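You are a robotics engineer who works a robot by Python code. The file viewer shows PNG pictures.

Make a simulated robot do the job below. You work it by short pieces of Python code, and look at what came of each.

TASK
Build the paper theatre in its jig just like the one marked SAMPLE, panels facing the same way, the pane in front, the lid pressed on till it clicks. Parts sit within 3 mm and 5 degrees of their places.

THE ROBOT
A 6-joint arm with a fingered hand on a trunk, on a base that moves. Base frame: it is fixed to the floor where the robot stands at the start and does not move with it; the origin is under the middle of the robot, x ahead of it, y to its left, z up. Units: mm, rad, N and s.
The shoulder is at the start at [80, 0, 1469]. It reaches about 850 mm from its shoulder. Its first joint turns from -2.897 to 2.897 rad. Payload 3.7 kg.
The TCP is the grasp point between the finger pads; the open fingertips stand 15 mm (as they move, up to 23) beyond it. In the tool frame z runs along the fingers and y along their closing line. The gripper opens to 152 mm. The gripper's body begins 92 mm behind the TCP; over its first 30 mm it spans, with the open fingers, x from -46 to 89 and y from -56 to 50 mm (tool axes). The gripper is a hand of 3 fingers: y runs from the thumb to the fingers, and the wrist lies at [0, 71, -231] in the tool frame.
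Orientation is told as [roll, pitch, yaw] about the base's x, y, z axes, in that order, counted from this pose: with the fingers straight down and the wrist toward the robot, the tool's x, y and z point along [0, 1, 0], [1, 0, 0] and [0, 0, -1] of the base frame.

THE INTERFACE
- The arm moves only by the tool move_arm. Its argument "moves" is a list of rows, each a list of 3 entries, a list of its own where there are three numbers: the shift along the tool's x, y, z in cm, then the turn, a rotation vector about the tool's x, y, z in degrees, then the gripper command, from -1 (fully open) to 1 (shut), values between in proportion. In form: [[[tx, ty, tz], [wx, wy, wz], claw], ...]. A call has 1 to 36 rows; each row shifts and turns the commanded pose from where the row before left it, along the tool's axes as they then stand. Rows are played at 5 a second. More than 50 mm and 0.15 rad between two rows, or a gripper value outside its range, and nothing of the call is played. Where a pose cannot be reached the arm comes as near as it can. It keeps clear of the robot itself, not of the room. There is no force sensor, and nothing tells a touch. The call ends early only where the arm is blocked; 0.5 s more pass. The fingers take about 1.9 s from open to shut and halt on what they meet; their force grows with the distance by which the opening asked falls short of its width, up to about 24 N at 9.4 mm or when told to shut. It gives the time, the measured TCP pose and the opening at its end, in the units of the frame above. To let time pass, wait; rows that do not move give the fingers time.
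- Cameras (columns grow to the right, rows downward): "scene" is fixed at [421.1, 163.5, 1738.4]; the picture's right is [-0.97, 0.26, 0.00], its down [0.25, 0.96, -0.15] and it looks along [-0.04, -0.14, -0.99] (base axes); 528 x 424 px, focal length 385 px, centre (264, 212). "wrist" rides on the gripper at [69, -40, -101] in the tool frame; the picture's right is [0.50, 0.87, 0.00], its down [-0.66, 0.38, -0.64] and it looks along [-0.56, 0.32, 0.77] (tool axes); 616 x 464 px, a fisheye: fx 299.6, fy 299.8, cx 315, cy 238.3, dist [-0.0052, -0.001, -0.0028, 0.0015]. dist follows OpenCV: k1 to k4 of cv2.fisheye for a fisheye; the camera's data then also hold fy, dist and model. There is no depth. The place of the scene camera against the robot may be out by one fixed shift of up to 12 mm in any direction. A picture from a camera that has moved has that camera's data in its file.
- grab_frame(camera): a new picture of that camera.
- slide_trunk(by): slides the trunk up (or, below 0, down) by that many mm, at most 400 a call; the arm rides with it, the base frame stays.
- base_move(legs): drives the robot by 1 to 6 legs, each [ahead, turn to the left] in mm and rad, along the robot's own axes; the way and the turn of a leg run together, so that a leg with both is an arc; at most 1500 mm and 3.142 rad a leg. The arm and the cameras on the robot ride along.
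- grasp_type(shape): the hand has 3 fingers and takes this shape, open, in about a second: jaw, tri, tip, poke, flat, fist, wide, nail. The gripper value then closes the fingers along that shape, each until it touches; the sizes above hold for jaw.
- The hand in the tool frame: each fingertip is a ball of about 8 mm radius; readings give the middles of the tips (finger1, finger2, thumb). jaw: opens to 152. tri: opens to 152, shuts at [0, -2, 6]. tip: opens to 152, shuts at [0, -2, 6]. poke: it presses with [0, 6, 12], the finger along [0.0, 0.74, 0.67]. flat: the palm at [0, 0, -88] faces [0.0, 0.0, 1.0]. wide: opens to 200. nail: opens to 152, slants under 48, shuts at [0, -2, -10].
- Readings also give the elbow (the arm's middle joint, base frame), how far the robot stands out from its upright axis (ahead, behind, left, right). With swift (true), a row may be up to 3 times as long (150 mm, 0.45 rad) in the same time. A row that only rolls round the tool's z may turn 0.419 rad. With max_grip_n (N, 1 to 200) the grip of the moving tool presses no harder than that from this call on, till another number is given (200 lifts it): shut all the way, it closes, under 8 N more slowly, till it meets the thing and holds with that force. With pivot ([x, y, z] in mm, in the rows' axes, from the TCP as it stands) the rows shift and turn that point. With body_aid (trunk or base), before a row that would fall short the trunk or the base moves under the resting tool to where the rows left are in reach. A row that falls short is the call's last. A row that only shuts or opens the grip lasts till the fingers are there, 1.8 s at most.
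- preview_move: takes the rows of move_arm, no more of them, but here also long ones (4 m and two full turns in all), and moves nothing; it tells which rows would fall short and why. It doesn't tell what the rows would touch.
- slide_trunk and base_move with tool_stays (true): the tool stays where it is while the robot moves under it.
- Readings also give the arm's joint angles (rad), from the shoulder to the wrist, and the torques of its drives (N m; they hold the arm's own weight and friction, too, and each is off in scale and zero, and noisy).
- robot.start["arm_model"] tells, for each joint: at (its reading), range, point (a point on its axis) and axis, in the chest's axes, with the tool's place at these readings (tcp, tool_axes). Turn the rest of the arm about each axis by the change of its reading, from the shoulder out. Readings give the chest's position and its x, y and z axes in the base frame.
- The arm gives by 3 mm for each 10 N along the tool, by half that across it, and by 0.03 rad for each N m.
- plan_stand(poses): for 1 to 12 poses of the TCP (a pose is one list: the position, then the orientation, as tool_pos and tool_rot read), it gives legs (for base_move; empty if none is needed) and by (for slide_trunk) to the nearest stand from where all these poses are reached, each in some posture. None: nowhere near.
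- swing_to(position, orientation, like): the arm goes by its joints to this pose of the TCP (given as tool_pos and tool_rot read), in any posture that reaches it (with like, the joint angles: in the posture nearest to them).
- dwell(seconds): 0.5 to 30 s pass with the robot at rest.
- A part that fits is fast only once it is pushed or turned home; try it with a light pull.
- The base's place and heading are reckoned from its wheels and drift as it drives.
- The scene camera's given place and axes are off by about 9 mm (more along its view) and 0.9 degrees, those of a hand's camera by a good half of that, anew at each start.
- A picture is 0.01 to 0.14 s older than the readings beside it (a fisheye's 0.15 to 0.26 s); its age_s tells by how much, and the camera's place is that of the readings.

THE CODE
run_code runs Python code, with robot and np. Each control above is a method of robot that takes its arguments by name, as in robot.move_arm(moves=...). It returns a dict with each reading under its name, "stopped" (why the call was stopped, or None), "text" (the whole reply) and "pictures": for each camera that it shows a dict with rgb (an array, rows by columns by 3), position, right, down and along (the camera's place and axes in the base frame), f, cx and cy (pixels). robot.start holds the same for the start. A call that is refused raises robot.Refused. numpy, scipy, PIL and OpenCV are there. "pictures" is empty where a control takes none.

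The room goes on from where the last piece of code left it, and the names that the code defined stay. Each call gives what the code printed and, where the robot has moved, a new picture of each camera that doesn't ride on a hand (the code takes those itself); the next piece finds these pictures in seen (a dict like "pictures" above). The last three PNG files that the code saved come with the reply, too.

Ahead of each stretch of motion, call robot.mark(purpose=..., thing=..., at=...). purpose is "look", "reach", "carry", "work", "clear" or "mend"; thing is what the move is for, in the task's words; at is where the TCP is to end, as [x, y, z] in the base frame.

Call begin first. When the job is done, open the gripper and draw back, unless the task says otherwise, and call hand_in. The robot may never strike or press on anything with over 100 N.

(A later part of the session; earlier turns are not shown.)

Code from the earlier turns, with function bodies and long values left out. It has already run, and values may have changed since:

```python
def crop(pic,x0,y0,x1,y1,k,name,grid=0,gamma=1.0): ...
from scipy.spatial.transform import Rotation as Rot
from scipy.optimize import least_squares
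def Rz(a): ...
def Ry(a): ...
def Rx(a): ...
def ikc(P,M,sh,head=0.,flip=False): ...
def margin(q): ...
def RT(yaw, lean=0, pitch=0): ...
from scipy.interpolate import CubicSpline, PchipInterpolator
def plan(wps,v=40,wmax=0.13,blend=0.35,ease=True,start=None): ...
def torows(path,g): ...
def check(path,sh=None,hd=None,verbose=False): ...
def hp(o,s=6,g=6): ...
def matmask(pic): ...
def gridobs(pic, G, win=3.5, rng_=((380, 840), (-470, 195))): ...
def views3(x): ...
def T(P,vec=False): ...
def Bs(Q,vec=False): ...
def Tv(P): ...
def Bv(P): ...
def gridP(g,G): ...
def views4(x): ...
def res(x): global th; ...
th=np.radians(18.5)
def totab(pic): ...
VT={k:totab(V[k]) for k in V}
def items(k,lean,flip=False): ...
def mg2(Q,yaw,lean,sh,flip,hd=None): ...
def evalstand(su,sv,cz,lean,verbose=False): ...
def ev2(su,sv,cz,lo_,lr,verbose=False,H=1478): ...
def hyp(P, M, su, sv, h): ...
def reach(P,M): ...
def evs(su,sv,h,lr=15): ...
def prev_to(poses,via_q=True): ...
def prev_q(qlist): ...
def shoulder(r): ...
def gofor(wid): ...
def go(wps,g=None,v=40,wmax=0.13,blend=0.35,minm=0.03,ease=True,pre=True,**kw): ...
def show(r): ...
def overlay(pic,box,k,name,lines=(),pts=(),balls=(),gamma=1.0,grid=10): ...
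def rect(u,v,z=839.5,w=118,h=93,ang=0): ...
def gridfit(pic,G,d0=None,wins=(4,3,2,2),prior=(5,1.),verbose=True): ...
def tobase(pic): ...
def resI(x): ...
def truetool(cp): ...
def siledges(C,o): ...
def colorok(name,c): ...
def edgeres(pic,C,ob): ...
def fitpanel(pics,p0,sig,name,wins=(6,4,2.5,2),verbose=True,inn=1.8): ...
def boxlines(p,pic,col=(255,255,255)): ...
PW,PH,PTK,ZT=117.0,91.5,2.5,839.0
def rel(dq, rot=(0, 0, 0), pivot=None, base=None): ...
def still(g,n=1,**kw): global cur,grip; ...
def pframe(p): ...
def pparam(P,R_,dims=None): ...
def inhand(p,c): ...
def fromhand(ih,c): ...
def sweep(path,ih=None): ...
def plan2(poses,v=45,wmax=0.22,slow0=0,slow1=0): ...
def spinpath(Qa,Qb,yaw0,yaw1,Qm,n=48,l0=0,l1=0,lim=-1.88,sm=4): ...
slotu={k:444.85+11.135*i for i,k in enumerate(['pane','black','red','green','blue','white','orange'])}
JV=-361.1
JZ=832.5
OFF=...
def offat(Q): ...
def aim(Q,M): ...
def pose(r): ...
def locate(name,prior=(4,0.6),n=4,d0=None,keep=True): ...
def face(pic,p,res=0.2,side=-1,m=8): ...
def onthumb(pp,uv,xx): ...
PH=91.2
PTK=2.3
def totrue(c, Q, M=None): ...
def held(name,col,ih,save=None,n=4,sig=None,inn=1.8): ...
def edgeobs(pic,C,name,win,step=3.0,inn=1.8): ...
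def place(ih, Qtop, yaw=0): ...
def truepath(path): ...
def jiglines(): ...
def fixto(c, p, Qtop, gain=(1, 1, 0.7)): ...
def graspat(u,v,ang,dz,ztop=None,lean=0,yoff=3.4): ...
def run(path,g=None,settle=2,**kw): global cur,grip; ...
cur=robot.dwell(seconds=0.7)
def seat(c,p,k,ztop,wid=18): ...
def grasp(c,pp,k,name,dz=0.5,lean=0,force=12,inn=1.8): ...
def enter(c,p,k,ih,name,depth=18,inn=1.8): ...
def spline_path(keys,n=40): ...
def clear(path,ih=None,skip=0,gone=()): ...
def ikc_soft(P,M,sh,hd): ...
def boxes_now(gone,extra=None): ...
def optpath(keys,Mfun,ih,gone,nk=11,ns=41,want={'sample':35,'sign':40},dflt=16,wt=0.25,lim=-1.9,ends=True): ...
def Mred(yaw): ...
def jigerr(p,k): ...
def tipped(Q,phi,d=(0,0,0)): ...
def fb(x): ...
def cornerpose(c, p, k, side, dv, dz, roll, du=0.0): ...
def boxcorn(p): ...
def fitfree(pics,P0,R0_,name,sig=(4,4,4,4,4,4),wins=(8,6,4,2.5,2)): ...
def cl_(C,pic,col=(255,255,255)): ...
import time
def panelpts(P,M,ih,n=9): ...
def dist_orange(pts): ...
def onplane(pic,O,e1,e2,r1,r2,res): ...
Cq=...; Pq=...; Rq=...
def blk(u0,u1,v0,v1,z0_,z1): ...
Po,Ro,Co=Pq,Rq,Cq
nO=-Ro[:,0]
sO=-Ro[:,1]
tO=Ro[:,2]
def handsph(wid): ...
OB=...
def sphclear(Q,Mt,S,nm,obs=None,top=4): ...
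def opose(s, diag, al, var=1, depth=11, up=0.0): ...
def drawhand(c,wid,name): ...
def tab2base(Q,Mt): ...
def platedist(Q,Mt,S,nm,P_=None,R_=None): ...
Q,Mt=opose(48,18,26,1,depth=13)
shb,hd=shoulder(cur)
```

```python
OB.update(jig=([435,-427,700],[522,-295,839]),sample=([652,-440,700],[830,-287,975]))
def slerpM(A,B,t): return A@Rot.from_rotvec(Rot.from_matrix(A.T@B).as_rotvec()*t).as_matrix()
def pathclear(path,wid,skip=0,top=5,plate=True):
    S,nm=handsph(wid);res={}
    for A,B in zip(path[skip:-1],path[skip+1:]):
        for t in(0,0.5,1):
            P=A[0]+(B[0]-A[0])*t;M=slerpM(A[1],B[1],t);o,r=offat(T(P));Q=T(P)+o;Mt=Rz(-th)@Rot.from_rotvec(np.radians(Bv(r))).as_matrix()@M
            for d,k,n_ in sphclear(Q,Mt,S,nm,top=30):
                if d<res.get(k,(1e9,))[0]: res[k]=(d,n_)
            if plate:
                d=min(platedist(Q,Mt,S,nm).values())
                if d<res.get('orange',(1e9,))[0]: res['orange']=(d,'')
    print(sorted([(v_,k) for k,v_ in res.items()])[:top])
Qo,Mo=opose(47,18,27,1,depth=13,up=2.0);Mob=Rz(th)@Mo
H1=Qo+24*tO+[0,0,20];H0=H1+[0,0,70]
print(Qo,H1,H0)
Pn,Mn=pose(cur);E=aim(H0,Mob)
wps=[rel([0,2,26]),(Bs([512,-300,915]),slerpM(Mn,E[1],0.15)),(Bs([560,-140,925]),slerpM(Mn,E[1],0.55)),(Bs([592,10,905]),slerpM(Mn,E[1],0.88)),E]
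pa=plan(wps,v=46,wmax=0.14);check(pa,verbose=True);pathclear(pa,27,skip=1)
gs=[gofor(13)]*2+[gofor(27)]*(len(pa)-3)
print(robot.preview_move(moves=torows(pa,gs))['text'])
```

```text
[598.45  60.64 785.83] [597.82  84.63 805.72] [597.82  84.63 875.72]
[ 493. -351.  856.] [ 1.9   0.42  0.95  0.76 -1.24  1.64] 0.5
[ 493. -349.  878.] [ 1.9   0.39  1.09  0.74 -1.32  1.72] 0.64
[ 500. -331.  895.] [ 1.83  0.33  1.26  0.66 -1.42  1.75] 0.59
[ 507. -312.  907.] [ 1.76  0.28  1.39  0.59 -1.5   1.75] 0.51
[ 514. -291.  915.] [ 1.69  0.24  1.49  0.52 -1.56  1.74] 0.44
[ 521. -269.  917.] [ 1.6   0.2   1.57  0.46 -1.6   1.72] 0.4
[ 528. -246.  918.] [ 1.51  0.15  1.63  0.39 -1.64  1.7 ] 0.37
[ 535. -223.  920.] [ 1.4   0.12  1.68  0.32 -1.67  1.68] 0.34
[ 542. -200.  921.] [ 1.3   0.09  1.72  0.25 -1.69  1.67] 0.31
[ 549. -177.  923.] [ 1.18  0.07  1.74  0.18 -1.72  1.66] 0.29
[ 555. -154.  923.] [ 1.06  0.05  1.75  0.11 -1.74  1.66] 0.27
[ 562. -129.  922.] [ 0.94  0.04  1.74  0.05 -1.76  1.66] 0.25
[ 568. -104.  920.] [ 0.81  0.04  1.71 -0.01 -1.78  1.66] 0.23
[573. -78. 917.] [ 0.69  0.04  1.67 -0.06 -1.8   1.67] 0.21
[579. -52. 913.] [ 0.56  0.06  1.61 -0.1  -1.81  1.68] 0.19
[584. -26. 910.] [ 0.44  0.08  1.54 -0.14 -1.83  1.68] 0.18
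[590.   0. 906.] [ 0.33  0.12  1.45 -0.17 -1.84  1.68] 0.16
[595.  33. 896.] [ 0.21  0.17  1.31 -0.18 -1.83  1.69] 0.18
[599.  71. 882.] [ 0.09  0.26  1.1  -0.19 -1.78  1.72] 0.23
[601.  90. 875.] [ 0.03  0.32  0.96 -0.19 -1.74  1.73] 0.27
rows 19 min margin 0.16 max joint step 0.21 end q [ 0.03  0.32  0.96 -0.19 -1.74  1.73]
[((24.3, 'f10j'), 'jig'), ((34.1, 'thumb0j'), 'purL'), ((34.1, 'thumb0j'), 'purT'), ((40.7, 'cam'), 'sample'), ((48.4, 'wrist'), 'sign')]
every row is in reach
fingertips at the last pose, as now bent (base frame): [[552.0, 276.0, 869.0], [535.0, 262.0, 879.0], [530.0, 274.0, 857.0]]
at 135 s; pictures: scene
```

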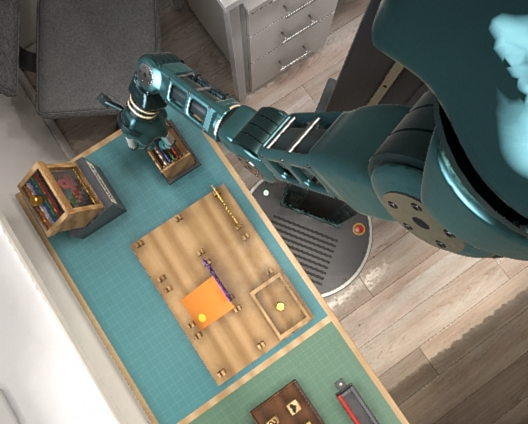

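```python
robot.mark(purpose='mend',thing='the fallen orange panel',at=Bs(Qo).tolist())
run(pa,gs,settle=3)
c=locate('V1',prior=(6,1.0),keep=False)
Pq,Rq,Cq=fitfree([c],Po,Ro,'orange');print(Pq,T(Cq)[:4].round(1).tolist())
def plines(C,col=(255,255,255)): return [(C[[0,1,3,2,0]],col),(C[[4,5,7,6,4]],col)]
overlay(c,(0,0,616,464),2,'a.png',lines=plines(Co),gamma=0.8,grid=50)
```

```text
t 139.0 stopped None TCP [599.12  90.34 872.3 ] y [0.521, -0.403, 0.753] z [0.085, -0.853, -0.516] w 28.4 q [0.026, 0.319, 0.0, 0.949, -0.187, -1.733, 1.73] chest 1468.3
   err to aim [-2.03  0.54 -2.53] [-0.05  0.13  0.24] tips [[19.1, 11.2, 5.2], [-18.6, 11.8, 6.5], [0.0, -21.3, 6.1]]
grid n 131 med|r| 0.14 shift [ 1.18  0.91 -0.77] rot [-1.13  0.38 -0.39] sd [0.74 0.31 0.83 0.09 0.08 0.08]
true TCP [596.18  84.17 875.77] off [-2.93 -3.9   2.8 ] [-0.63  0.42 -0.61] y [0.523, -0.401, 0.753] z [0.072, -0.859, -0.507]
n [99] med [0.09] sd [0.52 0.6  0.31 0.15 0.24 0.37]
[606.12  70.44 774.06] [[659.5, 72.0, 750.2], [662.1, -19.2, 750.0], [553.7, 68.9, 800.0], [556.2, -22.2, 799.7]]
at 139 s; pictures: scene, a.png
```

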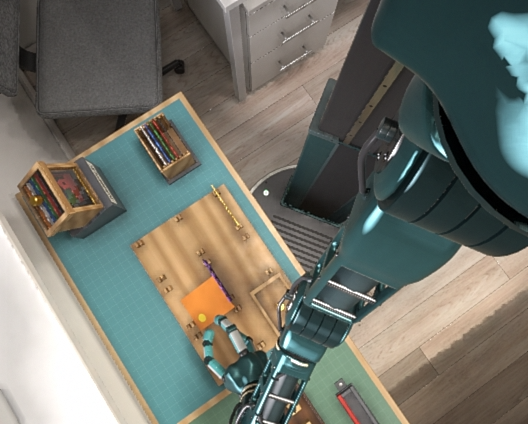

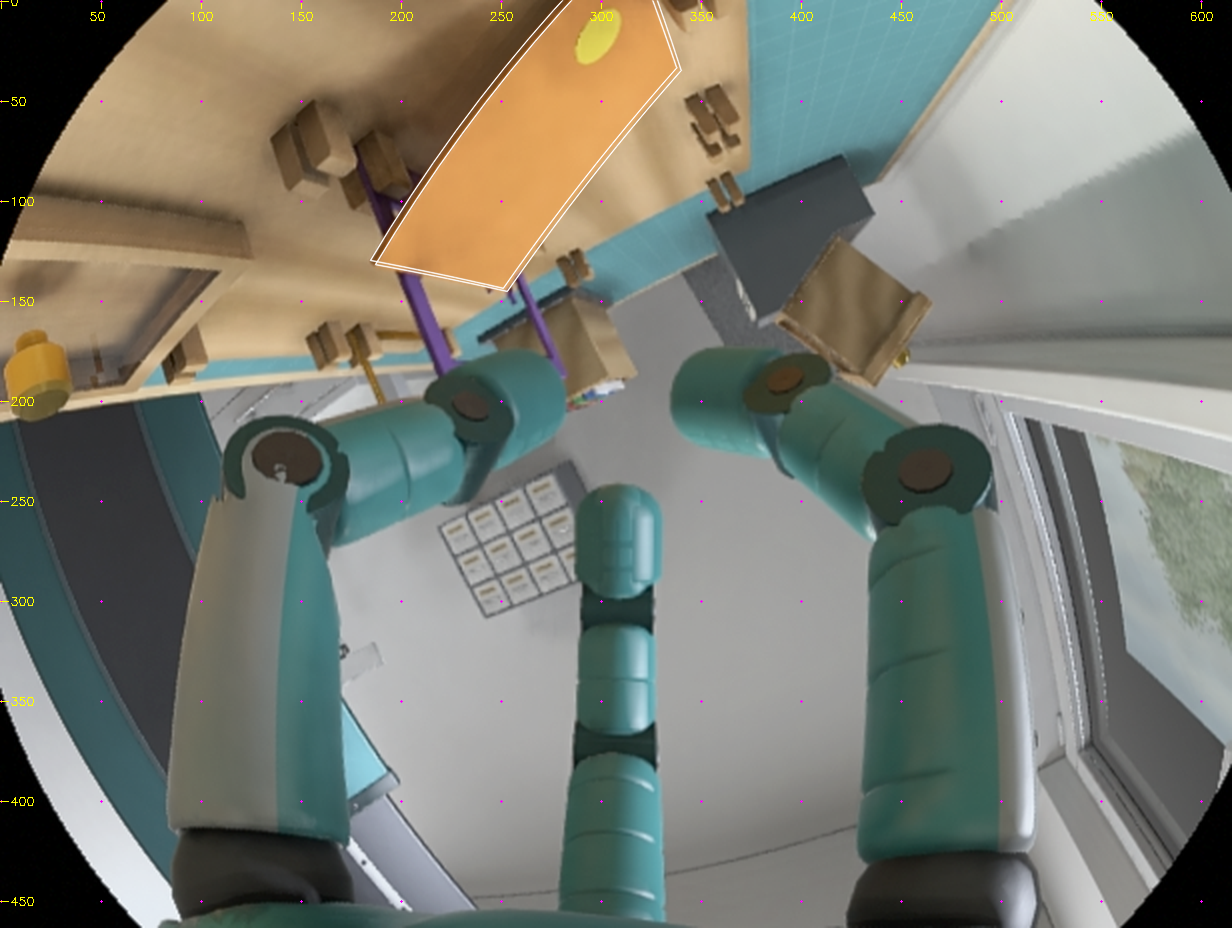

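```python
Pt,Mt_=truetool(c);Qn=T(Pt);Mtt=Rz(-th)@Mt_
for dz in(-60,-80,-90): print(dz,sphclear(Qn+[0,0,dz],Mtt,*handsph(28.4)),platedist(Qn+[0,0,dz],Mtt,*handsph(28.4)))
OFF.append((T(cur['_P'][0]),Tv(Pt-cur['_P'][0]),Tv(np.degrees(Rot.from_matrix(Mt_@cur['_P'][1].T).as_rotvec()))))
Pv1=pose(cur);cV1=c
cur=robot.slide_trunk(by=-80);show(cur)
cur=robot.dwell(seconds=0.5);show(cur)
print('moved',Tv(pose(cur)[0]-Pv1[0]))
c=locate('V2',prior=(2,0.4),keep=False)
Pq,Rq,Cq=fitfree([c],Po,Ro,'orange');print(Pq,T(Cq)[:4].round(1).tolist())
overlay(c,(100,0,500,320),3,'a.png',lines=plines(Co),gamma=0.8,grid=50)
```

```text
-60 [(25.9, 'purL', 'f20j'), (25.9, 'purT', 'f20j'), (26.2, 'h1', 'thumb0j'), (29.1, 'h2', 'thumb2j')] {'thumb': 12.5, 'f1': 32.8, 'f2': 32.1}
-80 [(15.5, 'h1', 'thumb0j'), (16.0, 'h2', 'thumb2'), (19.0, 'board', 'thumb2j'), (23.5, 'table', 'thumb2j')] {'thumb': 11.1, 'f1': 15.7, 'f2': 14.0}
-90 [(9.0, 'board', 'thumb2j'), (10.4, 'h2', 'thumb2'), (13.5, 'table', 'thumb2j'), (14.8, 'h1', 'thumb0j')] {'thumb': 15.5, 'f1': 8.0, 'f2': 4.9}
t 140.6 stopped None TCP [599.34  90.37 791.6 ] y [0.521, -0.404, 0.752] z [0.086, -0.852, -0.517] w 28.4 q [0.026, 0.323, 0.0, 0.935, -0.185, -1.721, 1.733] chest 1390.9
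t 141.1 stopped None TCP [599.41  90.56 791.4 ] y [0.522, -0.403, 0.752] z [0.084, -0.853, -0.515] w 28.4 q [0.026, 0.325, 0.0, 0.934, -0.185, -1.721, 1.733] chest 1390.9
moved [  0.29   2.5  -81.58]
grid n 42 med|r| 0.10 shift [ 1.63 -1.29 -1.72] rot [-0.7   0.38 -0.57] sd [1.37 0.62 0.75 0.09 0.13 0.16]
true TCP [596.15  84.31 794.34] off [-2.85 -5.8   1.27] [-0.42  0.5  -0.87] y [0.522, -0.406, 0.75] z [0.068, -0.857, -0.511]
n [116] med [0.13] sd [0.93 1.   0.47 0.34 0.15 0.66]
[606.96  72.09 773.56] [[660.3, 72.9, 749.6], [661.9, -18.3, 749.9], [554.6, 71.3, 799.6], [556.1, -19.9, 799.9]]
at 141 s; pictures: scene, a.png
```

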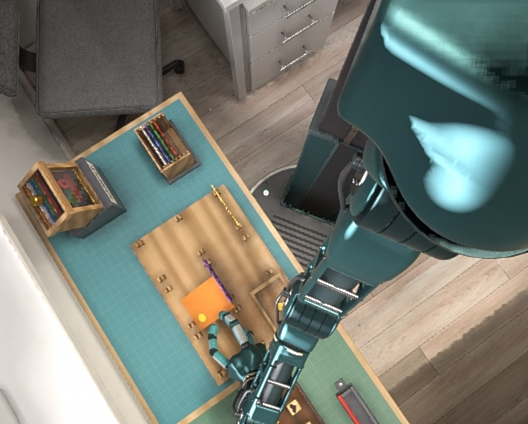

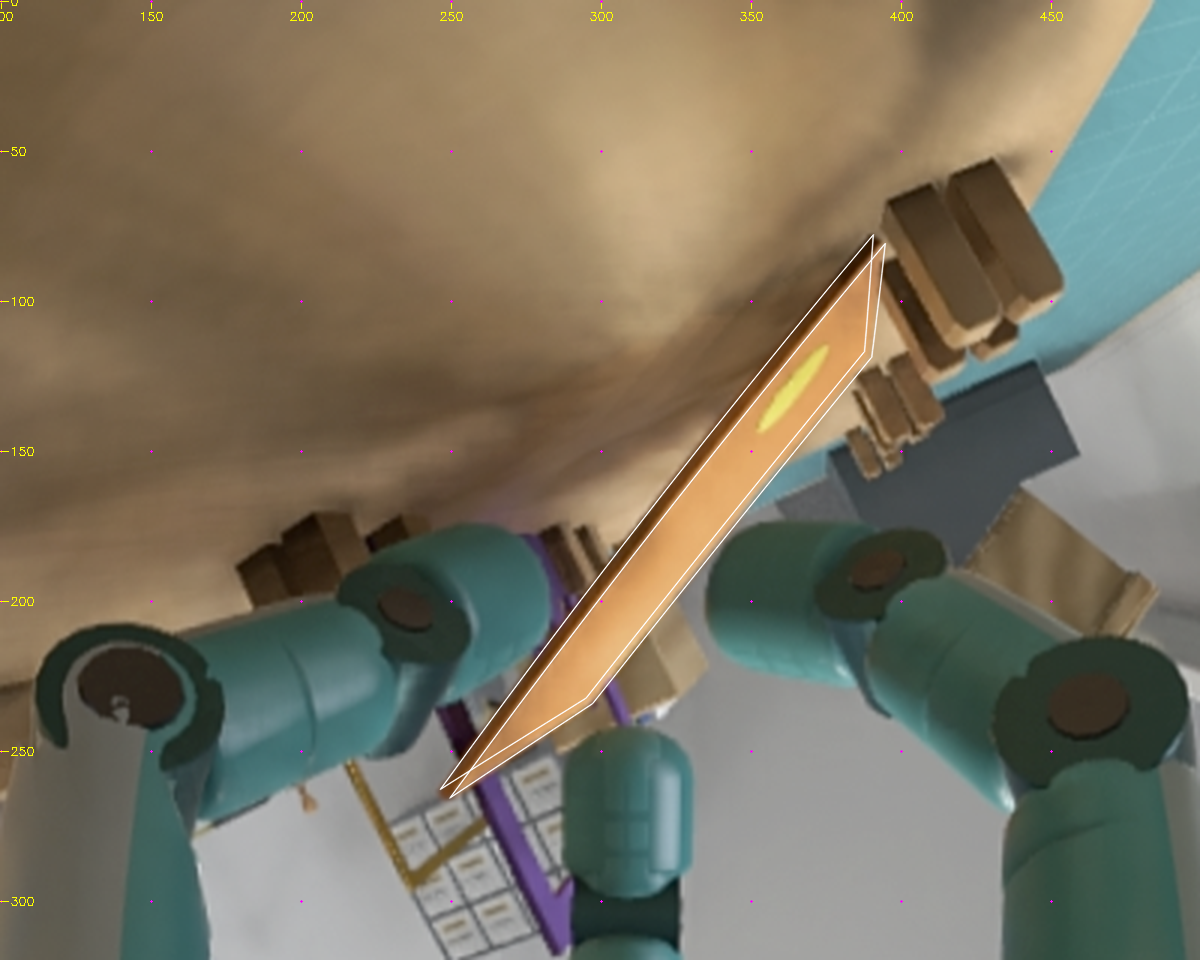

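```python
Qg=Qo+[0,1.0,0]
A=totrue(c,Qg+19*tO+[0,0,0.5]);B=totrue(c,Qg)
print(Tv(A[0]-pose(cur)[0]),Tv(B[0]-A[0]))
go([A,B],v=7,settle=3,blend=0.2)
c=locate('V3',prior=(2,0.4),keep=False)
Pq,Rq,Cq=fitfree([c],Po,Ro,'orange',sig=(2,2,2,1,1,1));print(Pq,T(Cq)[:4].round(1).tolist())
Pt,Mt_=truetool(c);Qn=T(Pt);Mtt=Rz(-th)@Mt_
print(sphclear(Qn,Mtt,*handsph(28.4)),platedist(Qn,Mtt,*handsph(28.4),Pq,Rq))
tips=np.array(cur['fingertips']);print('tips in plate frame',((Qn+tips@Mtt.T-Pq)@Rq).round(1))
overlay(c,(100,0,500,320),3,'a.png',lines=plines(Cq),gamma=0.8,grid=50)
```

```text
[ 1.8  -3.67 -8.1 ] [  0.5  -18.99  -0.41]
rows 5 min margin 0.28 max joint step 0.03 end q [ 0.08  0.3   0.94 -0.21 -1.69  1.68]
t 142.7 stopped None TCP [599.86  67.41 784.6 ] y [0.522, -0.403, 0.752] z [0.084, -0.853, -0.515] w 28.4 q [0.08, 0.297, 0.0, 0.944, -0.209, -1.695, 1.684] chest 1390.9
   err to aim [-1.45 -0.03  0.04] [-0.08  0.04 -0.06] tips [[19.1, 11.2, 5.2], [-18.6, 11.8, 6.5], [0.0, -21.3, 6.1]]
grid n 32 med|r| 0.10 shift [ 0.81 -1.16 -1.34] rot [-0.63  0.33 -0.2 ] sd [1.53 1.03 0.78 0.13 0.16 0.29]
true TCP [596.81  60.8  786.74] off [-3.02 -6.03  1.4 ] [-0.3   0.43 -0.49] y [0.525, -0.404, 0.749] z [0.072, -0.856, -0.512]
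n [147] med [0.14] sd [0.72 0.9  0.4  0.26 0.1  0.5 ]
[606.29  71.4  773.75] [[659.6, 72.6, 749.7], [661.7, -18.6, 749.9], [553.9, 70.3, 799.9], [556.1, -20.9, 800.1]]
[(7.1, 'h1', 'thumb1j'), (10.5, 'board', 'thumb2j'), (12.5, 'purL', 'f21'), (12.5, 'purT', 'f21')] {'thumb': 5.1, 'f1': 5.2, 'f2': 5.7}
tips in plate frame [[-15.   -6.9 -13.7]
 [-15.5  28.6 -26.6]
 [ 14.3  15.8  -6.7]]
at 143 s; pictures: scene, a.png
```

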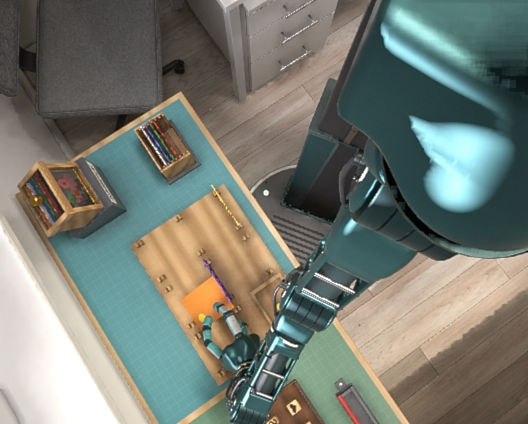

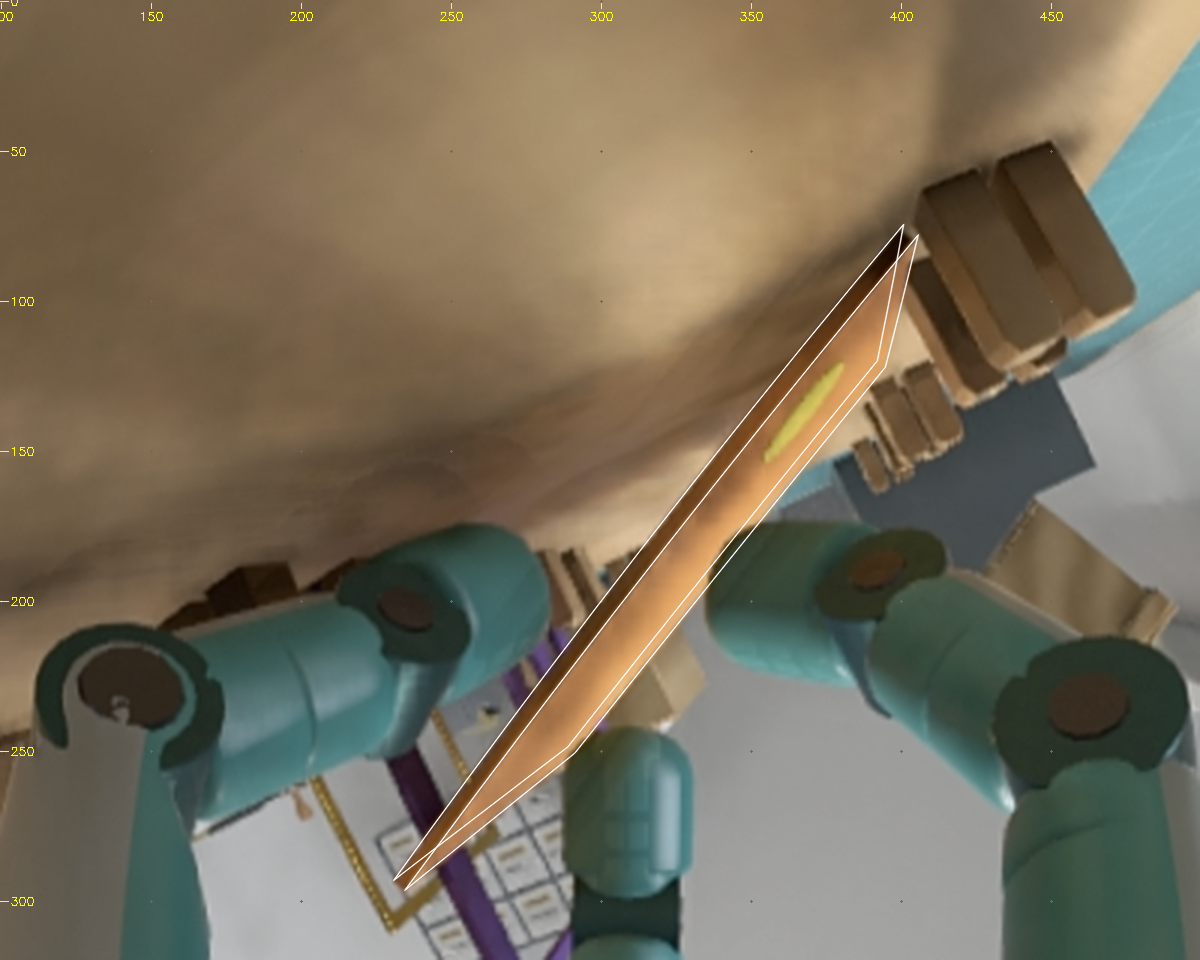

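```python
PoL,RoL=Pq,Rq
cur=robot.move_arm(moves=[[[0,0,0],[0,0,0],float(g_)] for g_ in [gofor(19),gofor(11)]+[1.0]*9],max_grip_n=12);grip=1.0;show(cur);print(cur['fingertips'])
c=locate('V4',prior=(1.5,0.3),keep=False)
Pq,Rq,Cq=fitfree([c],PoL,RoL,'orange',sig=(4,4,4,6,6,6),wins=(14,10,8,6,4,2.5,2));print(Pq,T(Cq)[:4].round(1).tolist())
Pt,Mt_=truetool(c);Qn=T(Pt);Mtt=Rz(-th)@Mt_
tips=np.array(cur['fingertips']);print('tips in plate frame',((Qn+tips@Mtt.T-Pq)@Rq).round(1))
overlay(c,(100,0,500,320),3,'a.png',lines=plines(Cq),gamma=0.8,grid=50)
```

```text
t 146.3 stopped None TCP [600.14  67.32 785.  ] y [0.52, -0.4, 0.755] z [0.086, -0.854, -0.512] w 6.7 q [0.079, 0.297, 0.0, 0.942, -0.213, -1.693, 1.688] chest 1390.9
[[5.8, 3.2, 4.5], [-6.3, 3.4, 6.3], [0.2, -15.1, 6.4]]
grid n 32 med|r| 0.11 shift [-0.09 -1.44 -1.75] rot [-0.64  0.38 -0.08] sd [1.18 1.03 0.63 0.13 0.15 0.24]
true TCP [597.17  60.58 786.95] off [-3.63 -6.37  1.03] [-0.31  0.48 -0.37] y [0.524, -0.4, 0.752] z [0.075, -0.858, -0.509]
n [129] med [0.1] sd [1.38 1.08 0.67 0.46 0.16 0.93]
[606.21  71.61 773.85] [[659.8, 72.1, 750.3], [660.4, -19.1, 749.9], [553.6, 71.1, 799.5], [554.2, -20.1, 799.0]]
tips in plate frame [[ -8.9   6.6 -14.2]
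 [ -8.6  17.5 -19.7]
 [  8.3  14.2 -10.3]]
at 146 s; pictures: scene, a.png
```

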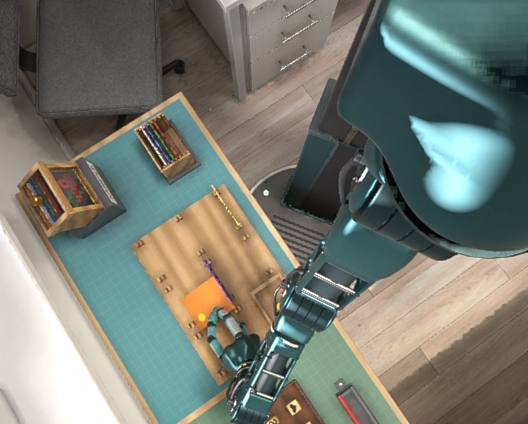

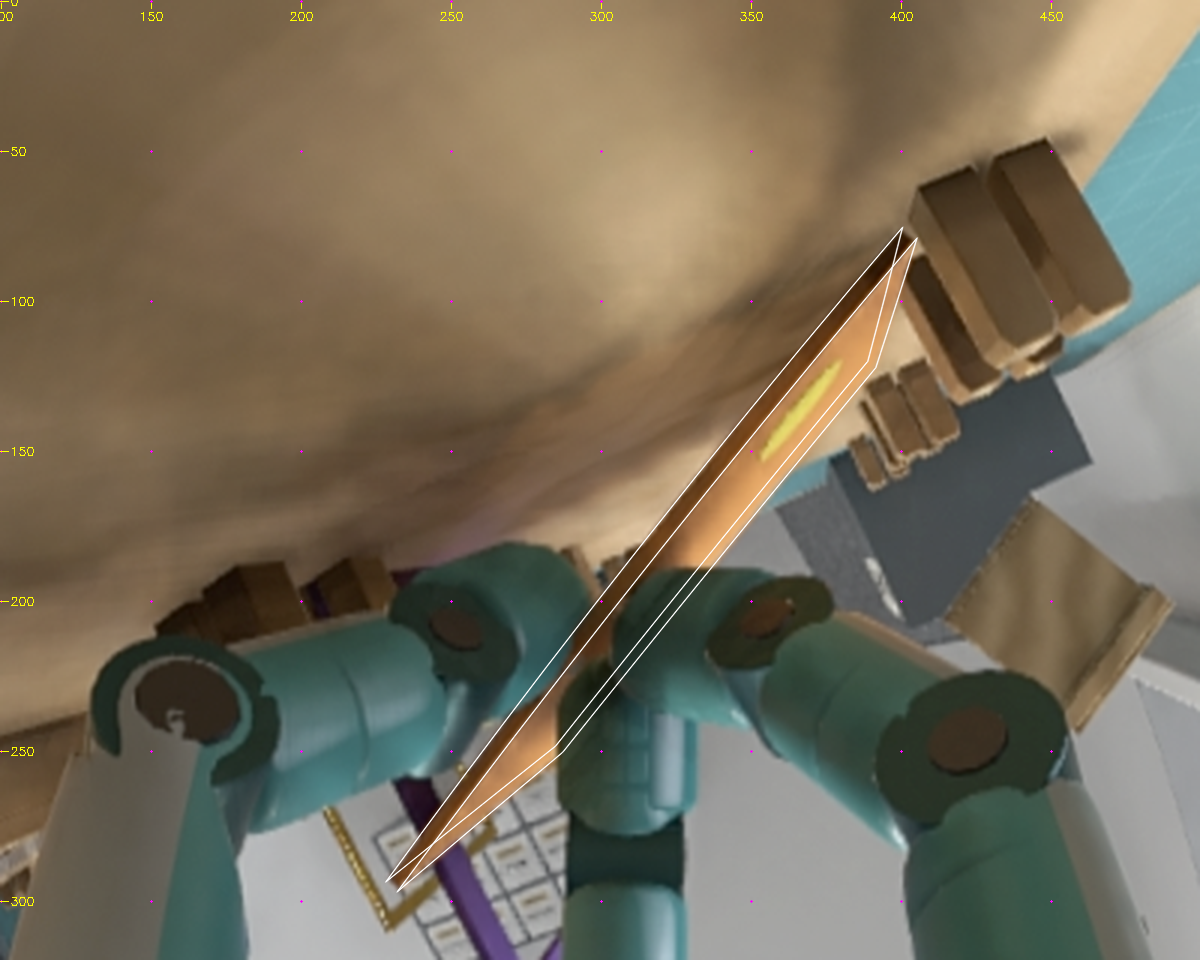

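```python
def Ru(a): return Rx(np.radians(a))
def Rv(a): return Ry(np.radians(a))
def pcorn(P_,R_): return np.array([[a*PTK/2,b*PW/2,-c_*PH] for a in(-1,1) for b in(-1,1) for c_ in(0,1)])@R_.T+P_
def pgrid(P_,R_,n=24): return np.array([[0,a*PW/2,-b*PH] for a in np.linspace(-1,1,n) for b in np.linspace(0,1,n)])@R_.T+P_
def ptsclear(pts,top=5,skip=('board','table')):
    out=[]
    for k,(a,b) in OB.items():
        if k in skip: continue
        e=np.maximum(np.array(a)-pts,pts-np.array(b));d=np.linalg.norm(np.maximum(e,0),axis=1)+np.minimum(e.max(1),0);out.append((round(float(d.min()),1),k))
    return sorted(out)[:top]
def mism(Mt,R_): return np.degrees(np.arcsin(Mt[:,2]@R_[:,0]))
P4,R4,Q4,M4=Pq.copy(),Rq.copy(),Qn.copy(),Mtt.copy();piv=pcorn(P4,R4)[5];G4=Q4+M4@[0,-5,5.5];al4=mism(M4,R4);print(piv,G4,al4)
def liftpose(t):
    th_=32*t;de=9*min(1,t/0.35);D=Ru(th_)@Rv(de);sh=np.array([-3*min(1,t/0.35),26*t,0])
    f=lambda X:piv+D@(X-piv)+sh
    be=al4*t;Mt=D@M4@Rx(np.radians(-be));Gp=f(G4)
    return Gp-Mt@[0,-5,5.5],Mt,f(P4),D@R4
for t in np.linspace(0,1,9):
    Q,Mt,P_,R_=liftpose(t);print(round(t,2),Q.round(1),'mism %.1f'%mism(Mt,R_),'turn',np.degrees(Rot.from_matrix(Mt@M4.T).as_rotvec()).round(1),sphclear(Q,Mt,*handsph(5),top=2),ptsclear(pgrid(P_,R_),3),ikc(Bs(Q-[-3,-6,1.5]),Rz(th)@Mt,*shoulder(cur)))
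```

```text
[659.46 -19.08 747.77] [594.97  57.86 780.39] 25.358436774964712
0.0 [597.2  60.6 786.9] mism 25.4 turn [0. 0. 0.] [(12.4, 'h1', 'thumb1j'), (14.7, 'board', 'cam')] [(-1.7, 'purL'), (-1.3, 'purTree'), (2.5, 'h3')] [ 0.08  0.31  0.92 -0.21 -1.69  1.69]
0.12 [598.2  61.  795.8] mism 22.2 turn [1.3 2.1 1.5] [(17.6, 'h1', 'thumb1'), (20.2, 'purL', 'f21')] [(0.2, 'purL'), (3.4, 'h3'), (3.6, 'purTree')] [ 0.09  0.29  1.   -0.19 -1.76  1.63]
0.25 [599.4  60.6 804.2] mism 19.0 turn [2.8 4.2 3.3] [(22.4, 'purL', 'f21'), (22.4, 'purT', 'f21')] [(2.4, 'purL'), (4.4, 'h3'), (8.7, 'purT')] [ 0.1   0.27  1.07 -0.18 -1.83  1.56]
0.38 [600.5  59.6 811.7] mism 15.9 turn [4.2 5.4 5.2] [(24.9, 'purL', 'f21'), (24.9, 'purT', 'f21')] [(4.4, 'purL'), (4.4, 'purT'), (5.2, 'h3')] [ 0.12  0.25  1.15 -0.18 -1.88  1.5 ]
0.5 [600.2  58.5 816.3] mism 12.7 turn [5.7 4.  6.8] [(24.5, 'purL', 'f21j'), (24.5, 'purT', 'f21j')] [(4.4, 'purL'), (4.4, 'purT'), (5.2, 'h3')] [ 0.12  0.21  1.25 -0.18 -1.9   1.46]
0.62 [600.   57.2 820.6] mism 9.5 turn [7.1 2.4 8.2] [(24.2, 'purL', 'f21j'), (24.2, 'purT', 'f21j')] [(4.4, 'purL'), (4.4, 'purT'), (5.2, 'h3')] [ 0.12  0.17  1.34 -0.18 -1.91  1.43]
0.75 [599.8  55.6 824.6] mism 6.3 turn [8.5 0.8 9.6] [(24.3, 'purL', 'f21j'), (24.3, 'purT', 'f21j')] [(4.4, 'purL'), (4.4, 'purT'), (5.2, 'h3')] [ 0.13  0.13  1.42 -0.18 -1.91  1.4 ]
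0.88 [599.5  53.6 828.2] mism 3.2 turn [ 9.9 -0.9 10.8] [(24.8, 'purL', 'f21j'), (24.8, 'purT', 'f21j')] [(4.5, 'purT'), (5.1, 'h3'), (5.9, 'purL')] [ 0.14  0.09  1.5  -0.18 -1.9   1.37]
1.0 [599.3  51.5 831.5] mism 0.0 turn [11.3 -2.7 11.9] [(23.3, 'purL', 'thumb1j'), (23.3, 'purT', 'thumb1j')] [(4.5, 'purT'), (5.1, 'h3'), (5.9, 'purTree')] [ 0.15  0.05  1.57 -0.18 -1.89  1.35]
at 146 s; pictures: none, as the robot has not moved
```

```python
Pr4,Mr4=pose(cur)
def cmd4(Q,Mt): return Pr4+Bv(Q-Q4),Rz(th)@Mt@M4.T@Rz(-th)@Mr4
path=[pose(cur)]+[cmd4(*liftpose(t)[:2]) for t in np.linspace(0,0.4,10)[1:]]
check(path);print(robot.preview_move(moves=torows(path,1.0))['text'])
robot.mark(purpose='mend',thing='the fallen orange panel',at=cmd4(*liftpose(1)[:2])[0].tolist())
run(path,1.0,settle=3)
def oview(name,P_,R_,prior=(2,0.4),box=(100,0,500,320),wins=(14,10,8,6,4,2.5,2)):
    c=locate(name,prior=prior,keep=False)
    Pq,Rq,Cq=fitfree([c],P_,R_,'orange',sig=(4,4,4,6,6,6),wins=wins);print(Pq,T(Cq)[:4].round(1).tolist())
    Pt,Mt_=truetool(c);Qn=T(Pt);Mtt=Rz(-th)@Mt_
    tips=np.array(cur['fingertips']);print('mism %.1f'%mism(Mtt,Rq),'tips in plate frame',((Qn+tips@Mtt.T-Pq)@Rq).round(1).tolist(),ptsclear(pgrid(Pq,Rq),3))
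    overlay(c,box,3,'a.png',lines=plines(Cq),gamma=0.8,grid=50)
    return c,Pq,Rq,Qn,Mtt
c,Pq,Rq,Qn,Mtt=oview('V5',*liftpose(0.4)[2:])
```

```text
rows 9 min margin 0.12 max joint step 0.04 end q [ 0.12  0.23  1.19 -0.18 -1.89  1.49]
every row is in reach
fingertips at the last pose, as now bent (base frame): [[557.0, 253.0, 806.0], [550.0, 244.0, 811.0], [541.0, 252.0, 796.0]]
t 148.8 stopped None TCP [604.6   67.08 810.3 ] y [0.618, -0.403, 0.675] z [0.114, -0.804, -0.584] w 5.5 q [0.115, 0.234, 0.0, 1.185, -0.18, -1.878, 1.492] chest 1390.9
   err to aim [ 0.56  1.32 -1.28] [-0.21 -0.19 -0.28] tips [[5.8, 3.2, 4.5], [-5.2, 3.0, 6.4], [0.1, -11.6, 4.5]]
grid n 109 med|r| 0.11 shift [ 1.21 -2.08 -1.26] rot [-0.62  0.28 -0.17] sd [0.57 0.29 0.42 0.06 0.07 0.08]
true TCP [601.65  58.82 812.25] off [-2.42 -6.95  1.55] [-0.36  0.41 -0.47] y [0.62, -0.403, 0.674] z [0.103, -0.809, -0.579]
n [157] med [0.12] sd [1.61 1.55 1.2  0.71 0.18 1.1 ]
[610.05  71.13 802.2 ] [[659.3, 75.4, 770.8], [653.8, -13.3, 750.3], [562.1, 66.4, 835.4], [556.7, -22.3, 814.9]]
mism 13.3 tips in plate frame [[-8.0, 6.2, -12.9], [-7.7, 15.8, -18.5], [6.2, 13.1, -11.9]] [(3.4, 'h3'), (4.6, 'purT'), (5.0, 'purL')]
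at 149 s; pictures: scene, a.png
```

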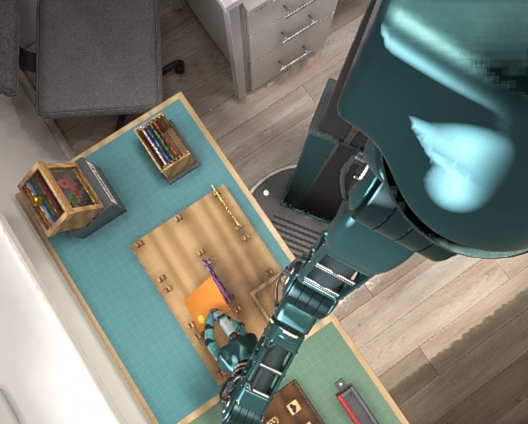

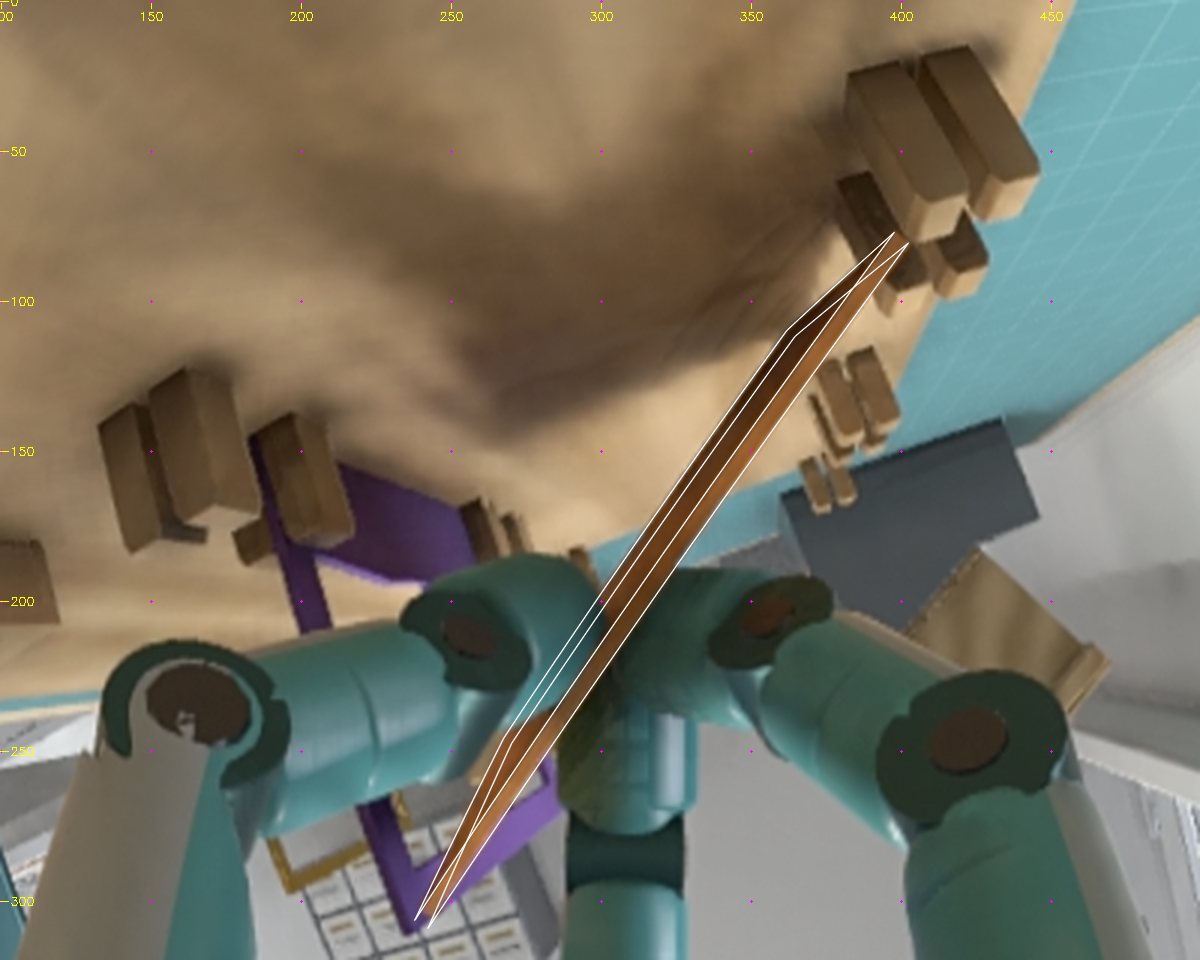

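```python
path=[pose(cur)]+[cmd4(*liftpose(t)[:2]) for t in np.linspace(0.4,1,9)[1:]]
Ql,Ml,Pl,Rl=liftpose(1)
path+=[cmd4(Ql+[0.5,1,3],Ml),cmd4(Ql+[1,2,6],Ml)]
check(path);tx=robot.preview_move(moves=torows(path,1.0))['text'];print(tx)
if tx.startswith('every'):
    run(path,1.0,settle=3)
    c,Pq,Rq,Qn,Mtt=oview('V6',Pl+[1,2,6],Rl)
```

```text
rows 10 min margin 0.10 max joint step 0.07 end q [ 0.14  0.05  1.6  -0.17 -1.91  1.34]
every row is in reach
fingertips at the last pose, as now bent (base frame): [[559.0, 249.0, 833.0], [553.0, 239.0, 835.0], [545.0, 247.0, 824.0]]
t 151.5 stopped None TCP [603.7   59.69 834.5 ] y [0.578, -0.429, 0.694] z [0.274, -0.699, -0.661] w 5.5 q [0.148, 0.052, 0.0, 1.597, -0.171, -1.908, 1.333] chest 1390.9
   err to aim [-0.22 -0.17 -1.97] [0.07 0.36 0.19] tips [[5.8, 3.2, 4.5], [-5.2, 3.0, 6.4], [0.3, -11.1, 3.8]]
grid n 148 med|r| 0.13 shift [ 2.43  0.89 -0.44] rot [-0.7   0.55 -0.44] sd [0.6  0.25 0.5  0.05 0.06 0.08]
true TCP [602.31  54.04 838.53] off [-1.91 -4.12  2.65] [-0.52  0.71 -0.77] y [0.581, -0.431, 0.691] z [0.257, -0.708, -0.658]
n [157] med [0.15] sd [0.38 0.37 0.29 0.19 0.09 0.34]
[611.78  66.76 832.23] [[660.0, 83.1, 803.5], [656.5, 6.5, 754.1], [564.8, 49.4, 862.5], [561.4, -27.2, 813.2]]
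mism -1.8 tips in plate frame [[-7.9, 7.6, -9.8], [-7.8, 17.3, -15.3], [6.4, 13.0, -11.5]] [(5.5, 'h3'), (6.8, 'purT'), (13.7, 'purTree')]
at 152 s; pictures: scene, a.png
```

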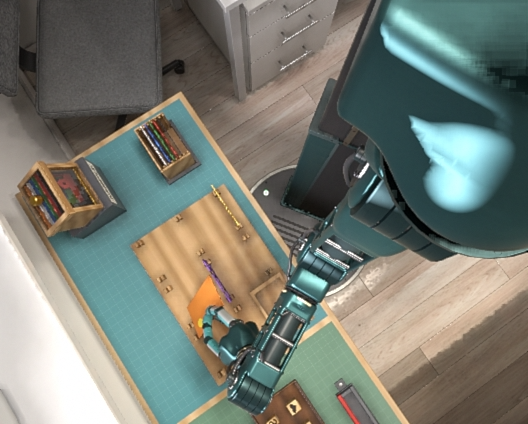

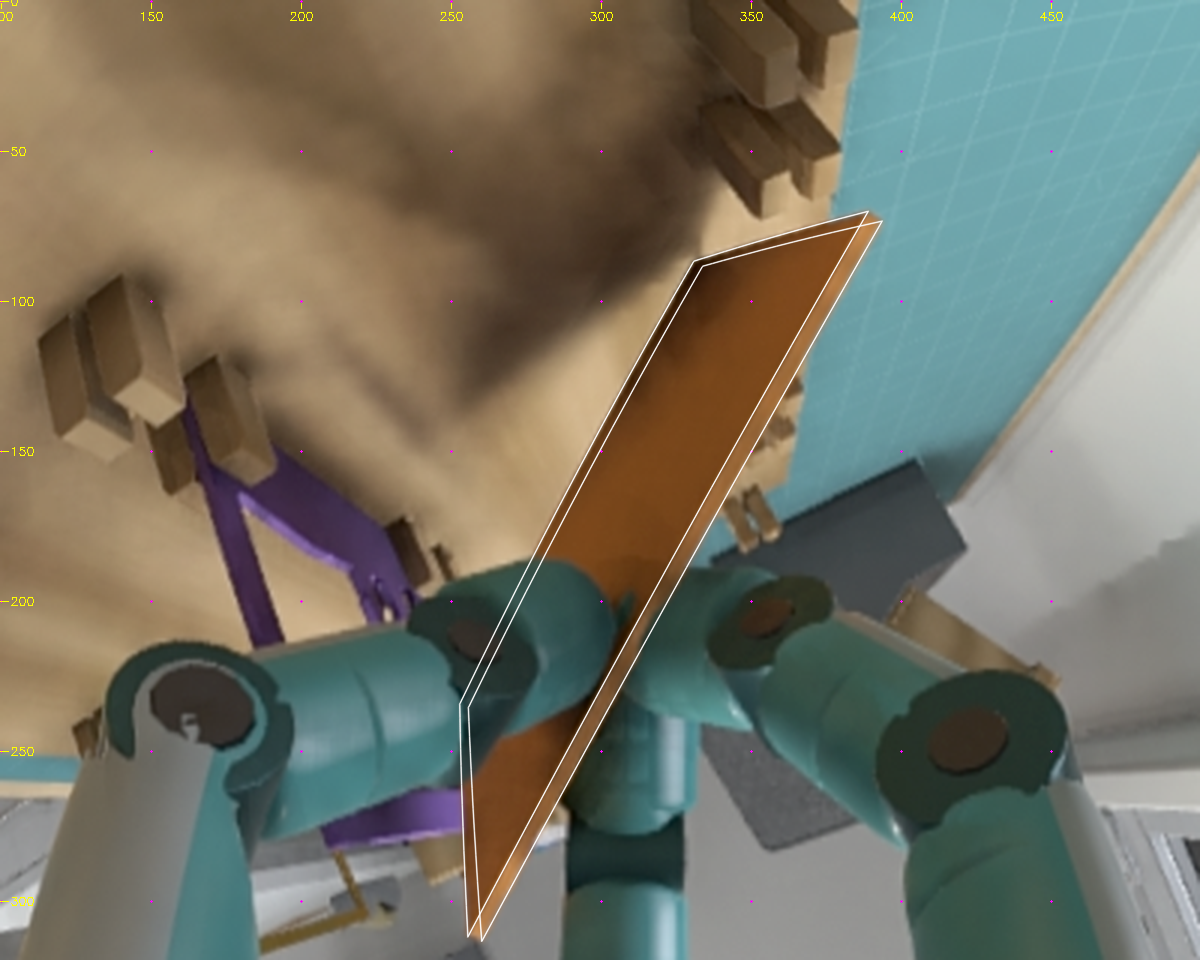

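```python
ih=(Mtt.T@(Pq-Qn),Mtt.T@Rq);print(ih[0],ih[1].round(3).tolist())
def optgen(Qa,Ma,Qb,Mb,mids,ih,sh,hd,nk=8,ns=29,want={'sample':35,'sign':40},dflt=20,wid=5,ignore=('table',),upw=0.04,lim=-1.88):
    # table-frame poses; knots: position + rotation offset from the slerp
    sk=np.linspace(0,1,nk);ss=np.linspace(0,1,ns);Bm=CubicSpline(sk,np.eye(nk))(ss)
    K=np.array([Qa]+list(mids)+[Qb],float);d=np.r_[0,np.cumsum(np.linalg.norm(np.diff(K,axis=0),axis=1))];K0=PchipInterpolator(np.linspace(0,1,len(K)),K)(sk)
    rv=Rot.from_matrix(Mb@Ma.T).as_rotvec();S,nm=handsph(wid);S=S[[i for i,n_ in enumerate(nm) if n_.endswith('j') or n_ in('cam','wrist')]]
    if ih is not None: S=np.r_[S,[[*(ih[0]+ih[1]@[0,a*PW/2,-b*PH]),1] for a in np.linspace(-1,1,7) for b in(0,0.33,0.66,1)]]
    o,_=offat(K0[nk//2]);obs=[(k,np.array(a),np.array(b)) for k,(a,b) in OB.items() if k not in ignore]
    def build(x):
        X=np.c_[K0,np.degrees(sk[:,None]*rv)];X[1:-1]+=x.reshape(-1,6);Y=Bm@X
        return X,Y[:,:3],Rot.from_rotvec(np.radians(Y[:,3:])).as_matrix()@Ma
    def f(x):
        X,Qs,Ms=build(x);r=[(np.diff(X,2,axis=0)*[.04,.04,.05,.12,.12,.12]).ravel(),(np.diff(X,axis=0)*[.015,.015,.015,.04,.04,.04]).ravel()]
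        pen=[]
        for Q,M in zip(Qs,Ms):
            q,d=ikc_soft(Bs(Q-o),Rz(th)@M,sh,hd);pen+=[max(0,d-590)*1.0,max(0,lim-q[4])*120,max(0,-0.3-q[1])*50,max(0,abs(q[5])-2.9)*60]
        if ih is not None: r.append(np.degrees(np.arccos(np.clip((Ms@ih[1])[:,2,2],-1,1)))*upw)
        pts=Qs[:,None]+np.einsum('nij,kj->nki',Ms,S[:,:3])
        for k,a,b in obs:
            e=np.maximum(a-pts,pts-b);d=np.linalg.norm(np.maximum(e,0),axis=2)+np.minimum(e.max(2),0)-S[:,3]
            r.append(np.maximum(0,want.get(k,dflt)-d.min(1))*0.8)
        return np.concatenate(r+[pen])
    so=least_squares(f,np.zeros((nk-2)*6),max_nfev=30,x_scale=5.0)
    X,Qs,Ms=build(so.x);print('cost',round(so.cost,1));print(X.round(0));return list(zip(Qs,Ms))
Qend,Mend=place(ih,[slotu['orange'],JV,JZ+PH+26],0);Mend=Rz(-th)@Mend;print(Qend,Mend.round(2).tolist())
shb,hd=shoulder(cur);sh2=shb+[0,0,77]
t0=time.time()
po=optgen(Qn+[0,0,80],Mtt,Qend,Mend,[(640,0,925),(610,-180,945)],ih,sh2,hd);print(time.time()-t0)
for Q,M in po[::2]:
    R_=M@ih[1];print(Q.round(0),'tilt %.0f'%np.degrees(np.arccos(R_[2,2])),ikc(*aim(Q,Rz(th)@M),sh2,hd),ptsclear(pgrid(Q+M@ih[0],R_),2),sphclear(Q,M,*handsph(5),top=1))
```

```text
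[16.32 -4.34 -2.43] [[0.011, -0.941, 0.337], [-0.999, 0.001, 0.034], [-0.032, -0.338, -0.941]]
[ 507.07 -346.55  942.06] [[0.01, -1.0, -0.03], [-0.94, 0.0, -0.34], [0.34, 0.03, -0.94]]
cost 41.1
[[ 602.   54.  919.    0.   -0.   -0.]
 [ 618.   10.  925.   29.  -14.  -17.]
 [ 621.  -37.  933.   44.  -23.  -34.]
 [ 612.  -89.  937.   51.  -32.  -51.]
 [ 595. -146.  941.   49.  -39.  -66.]
 [ 570. -209.  943.   44.  -47.  -82.]
 [ 540. -277.  945.   37.  -55.  -97.]
 [ 507. -347.  942.   29.  -63. -112.]]
23.260217666625977
[602.  54. 919.] tilt 57 [ 0.15  0.07  1.59 -0.18 -1.93  1.34] [(48.4, 'purT'), (59.0, 'purR')] [(71.3, 'purL', 'thumb0')]
[612.  32. 921.] tilt 41 [ 0.38 -0.02  1.8   0.04 -1.83  1.29] [(30.6, 'purT'), (39.1, 'purR')] [(80.1, 'purT', 'thumb0j')]
[618.  10. 925.] tilt 27 [ 0.62 -0.06  1.89  0.25 -1.76  1.25] [(21.6, 'purT'), (31.5, 'purR')] [(89.1, 'purT', 'thumb0j')]
[621. -13. 929.] tilt 17 [ 0.82 -0.08  1.92  0.43 -1.72  1.23] [(21.4, 'purT'), (29.2, 'purR')] [(94.1, 'purT', 'f20j')]
[621. -37. 933.] tilt 9 [ 0.98 -0.08  1.91  0.57 -1.7   1.24] [(23.2, 'purT'), (26.5, 'purR')] [(95.7, 'purT', 'f20j')]
[618. -62. 935.] tilt 4 [ 1.11 -0.08  1.9   0.66 -1.67  1.26] [(24.2, 'purT'), (24.3, 'purR')] [(95.2, 'purR', 'f20j')]
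[612. -89. 937.] tilt 2 [ 1.22 -0.08  1.9   0.71 -1.63  1.3 ] [(24.3, 'purR'), (24.3, 'purT')] [(96.6, 'purR', 'f20j')]
[ 605. -117.  939.] tilt 2 [ 1.31 -0.08  1.89  0.73 -1.59  1.36] [(32.9, 'purR'), (32.9, 'purT')] [(104.2, 'purR', 'f20j')]
[ 595. -146.  941.] tilt 2 [ 1.38 -0.07  1.89  0.72 -1.55  1.42] [(52.0, 'purR'), (52.0, 'purT')] [(113.8, 'sample', 'f12j')]
[ 583. -177.  942.] tilt 2 [ 1.45 -0.05  1.88  0.7  -1.51  1.48] [(61.6, 'sample'), (76.7, 'purR')] [(97.6, 'sample', 'f12j')]
[ 570. -209.  943.] tilt 2 [ 1.51 -0.03  1.86  0.67 -1.47  1.55] [(41.2, 'sample'), (97.1, 'jig')] [(91.5, 'sample', 'f11')]
[ 555. -242.  944.] tilt 1 [ 1.57 -0.    1.84  0.63 -1.42  1.63] [(59.4, 'sample'), (62.9, 'jig')] [(87.8, 'sample', 'thumb1')]
[ 540. -277.  945.] tilt 1 [ 1.62  0.03  1.8   0.58 -1.36  1.7 ] [(35.7, 'jig'), (85.4, 'sample')] [(71.5, 'sample', 'thumb2j')]
[ 524. -311.  944.] tilt 0 [ 1.67  0.08  1.74  0.54 -1.3   1.78] [(22.3, 'jig'), (106.6, 'pane')] [(73.1, 'sample', 'thumb2j')]
[ 507. -347.  942.] tilt 0 [ 1.72  0.14  1.66  0.49 -1.23  1.86] [(19.5, 'jig'), (124.9, 'pane')] [(85.9, 'jig', 'f20j')]
at 152 s; pictures: none, as the robot has not moved
```

```python
print(cur['trunk travel left (down, up)'])
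robot.mark(purpose='carry',thing='the orange panel',at=aim(Qend,Rz(th)@Mend)[0].tolist())
cur=robot.slide_trunk(by=80);show(cur);print(cur['fingertips'],cur['trunk travel left (down, up)'])
c,Pq,Rq,Qn,Mtt=oview('V7',Pq+[0,0,80],Rq,prior=(4,0.6))
ih2=(Mtt.T@(Pq-Qn),Mtt.T@Rq);print(ih2[0],np.degrees(Rot.from_matrix(ih2[1]@ih[1].T).as_rotvec()))
```

```text
[-749.0, 91.0]
t 153.1 stopped None TCP [604.58  59.18 915.8 ] y [0.578, -0.429, 0.694] z [0.273, -0.7, -0.66] w 5.5 q [0.148, 0.052, 0.0, 1.611, -0.173, -1.923, 1.33] chest 1466.5
[[5.8, 3.2, 4.5], [-5.2, 3.0, 6.4], [0.3, -11.1, 3.8]] [-829.0, 11.0]
grid n 102 med|r| 0.09 shift [ 0.36 -2.02 -0.93] rot [-0.49  0.16 -0.2 ] sd [0.68 0.4  0.84 0.13 0.06 0.08]
true TCP [601.54  51.86 918.45] off [-3.45 -7.04  1.65] [-0.31  0.33 -0.53] y [0.578, -0.432, 0.692] z [0.263, -0.705, -0.659]
n [161] med [0.09] sd [0.39 0.38 0.3  0.2  0.09 0.34]
[611.3   64.63 912.2 ] [[659.7, 81.1, 883.8], [656.3, 4.8, 833.9], [564.2, 47.1, 942.2], [560.8, -29.1, 892.3]]
mism -2.1 tips in plate frame [[-7.8, 7.8, -9.8], [-7.8, 17.5, -15.3], [6.4, 13.2, -11.5]] [(47.5, 'purT'), (57.2, 'purR'), (70.6, 'purL')]
[16.57 -4.21 -2.32] [ 0.28 -0.1   0.2 ]
at 153 s; pictures: scene, a.png
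```

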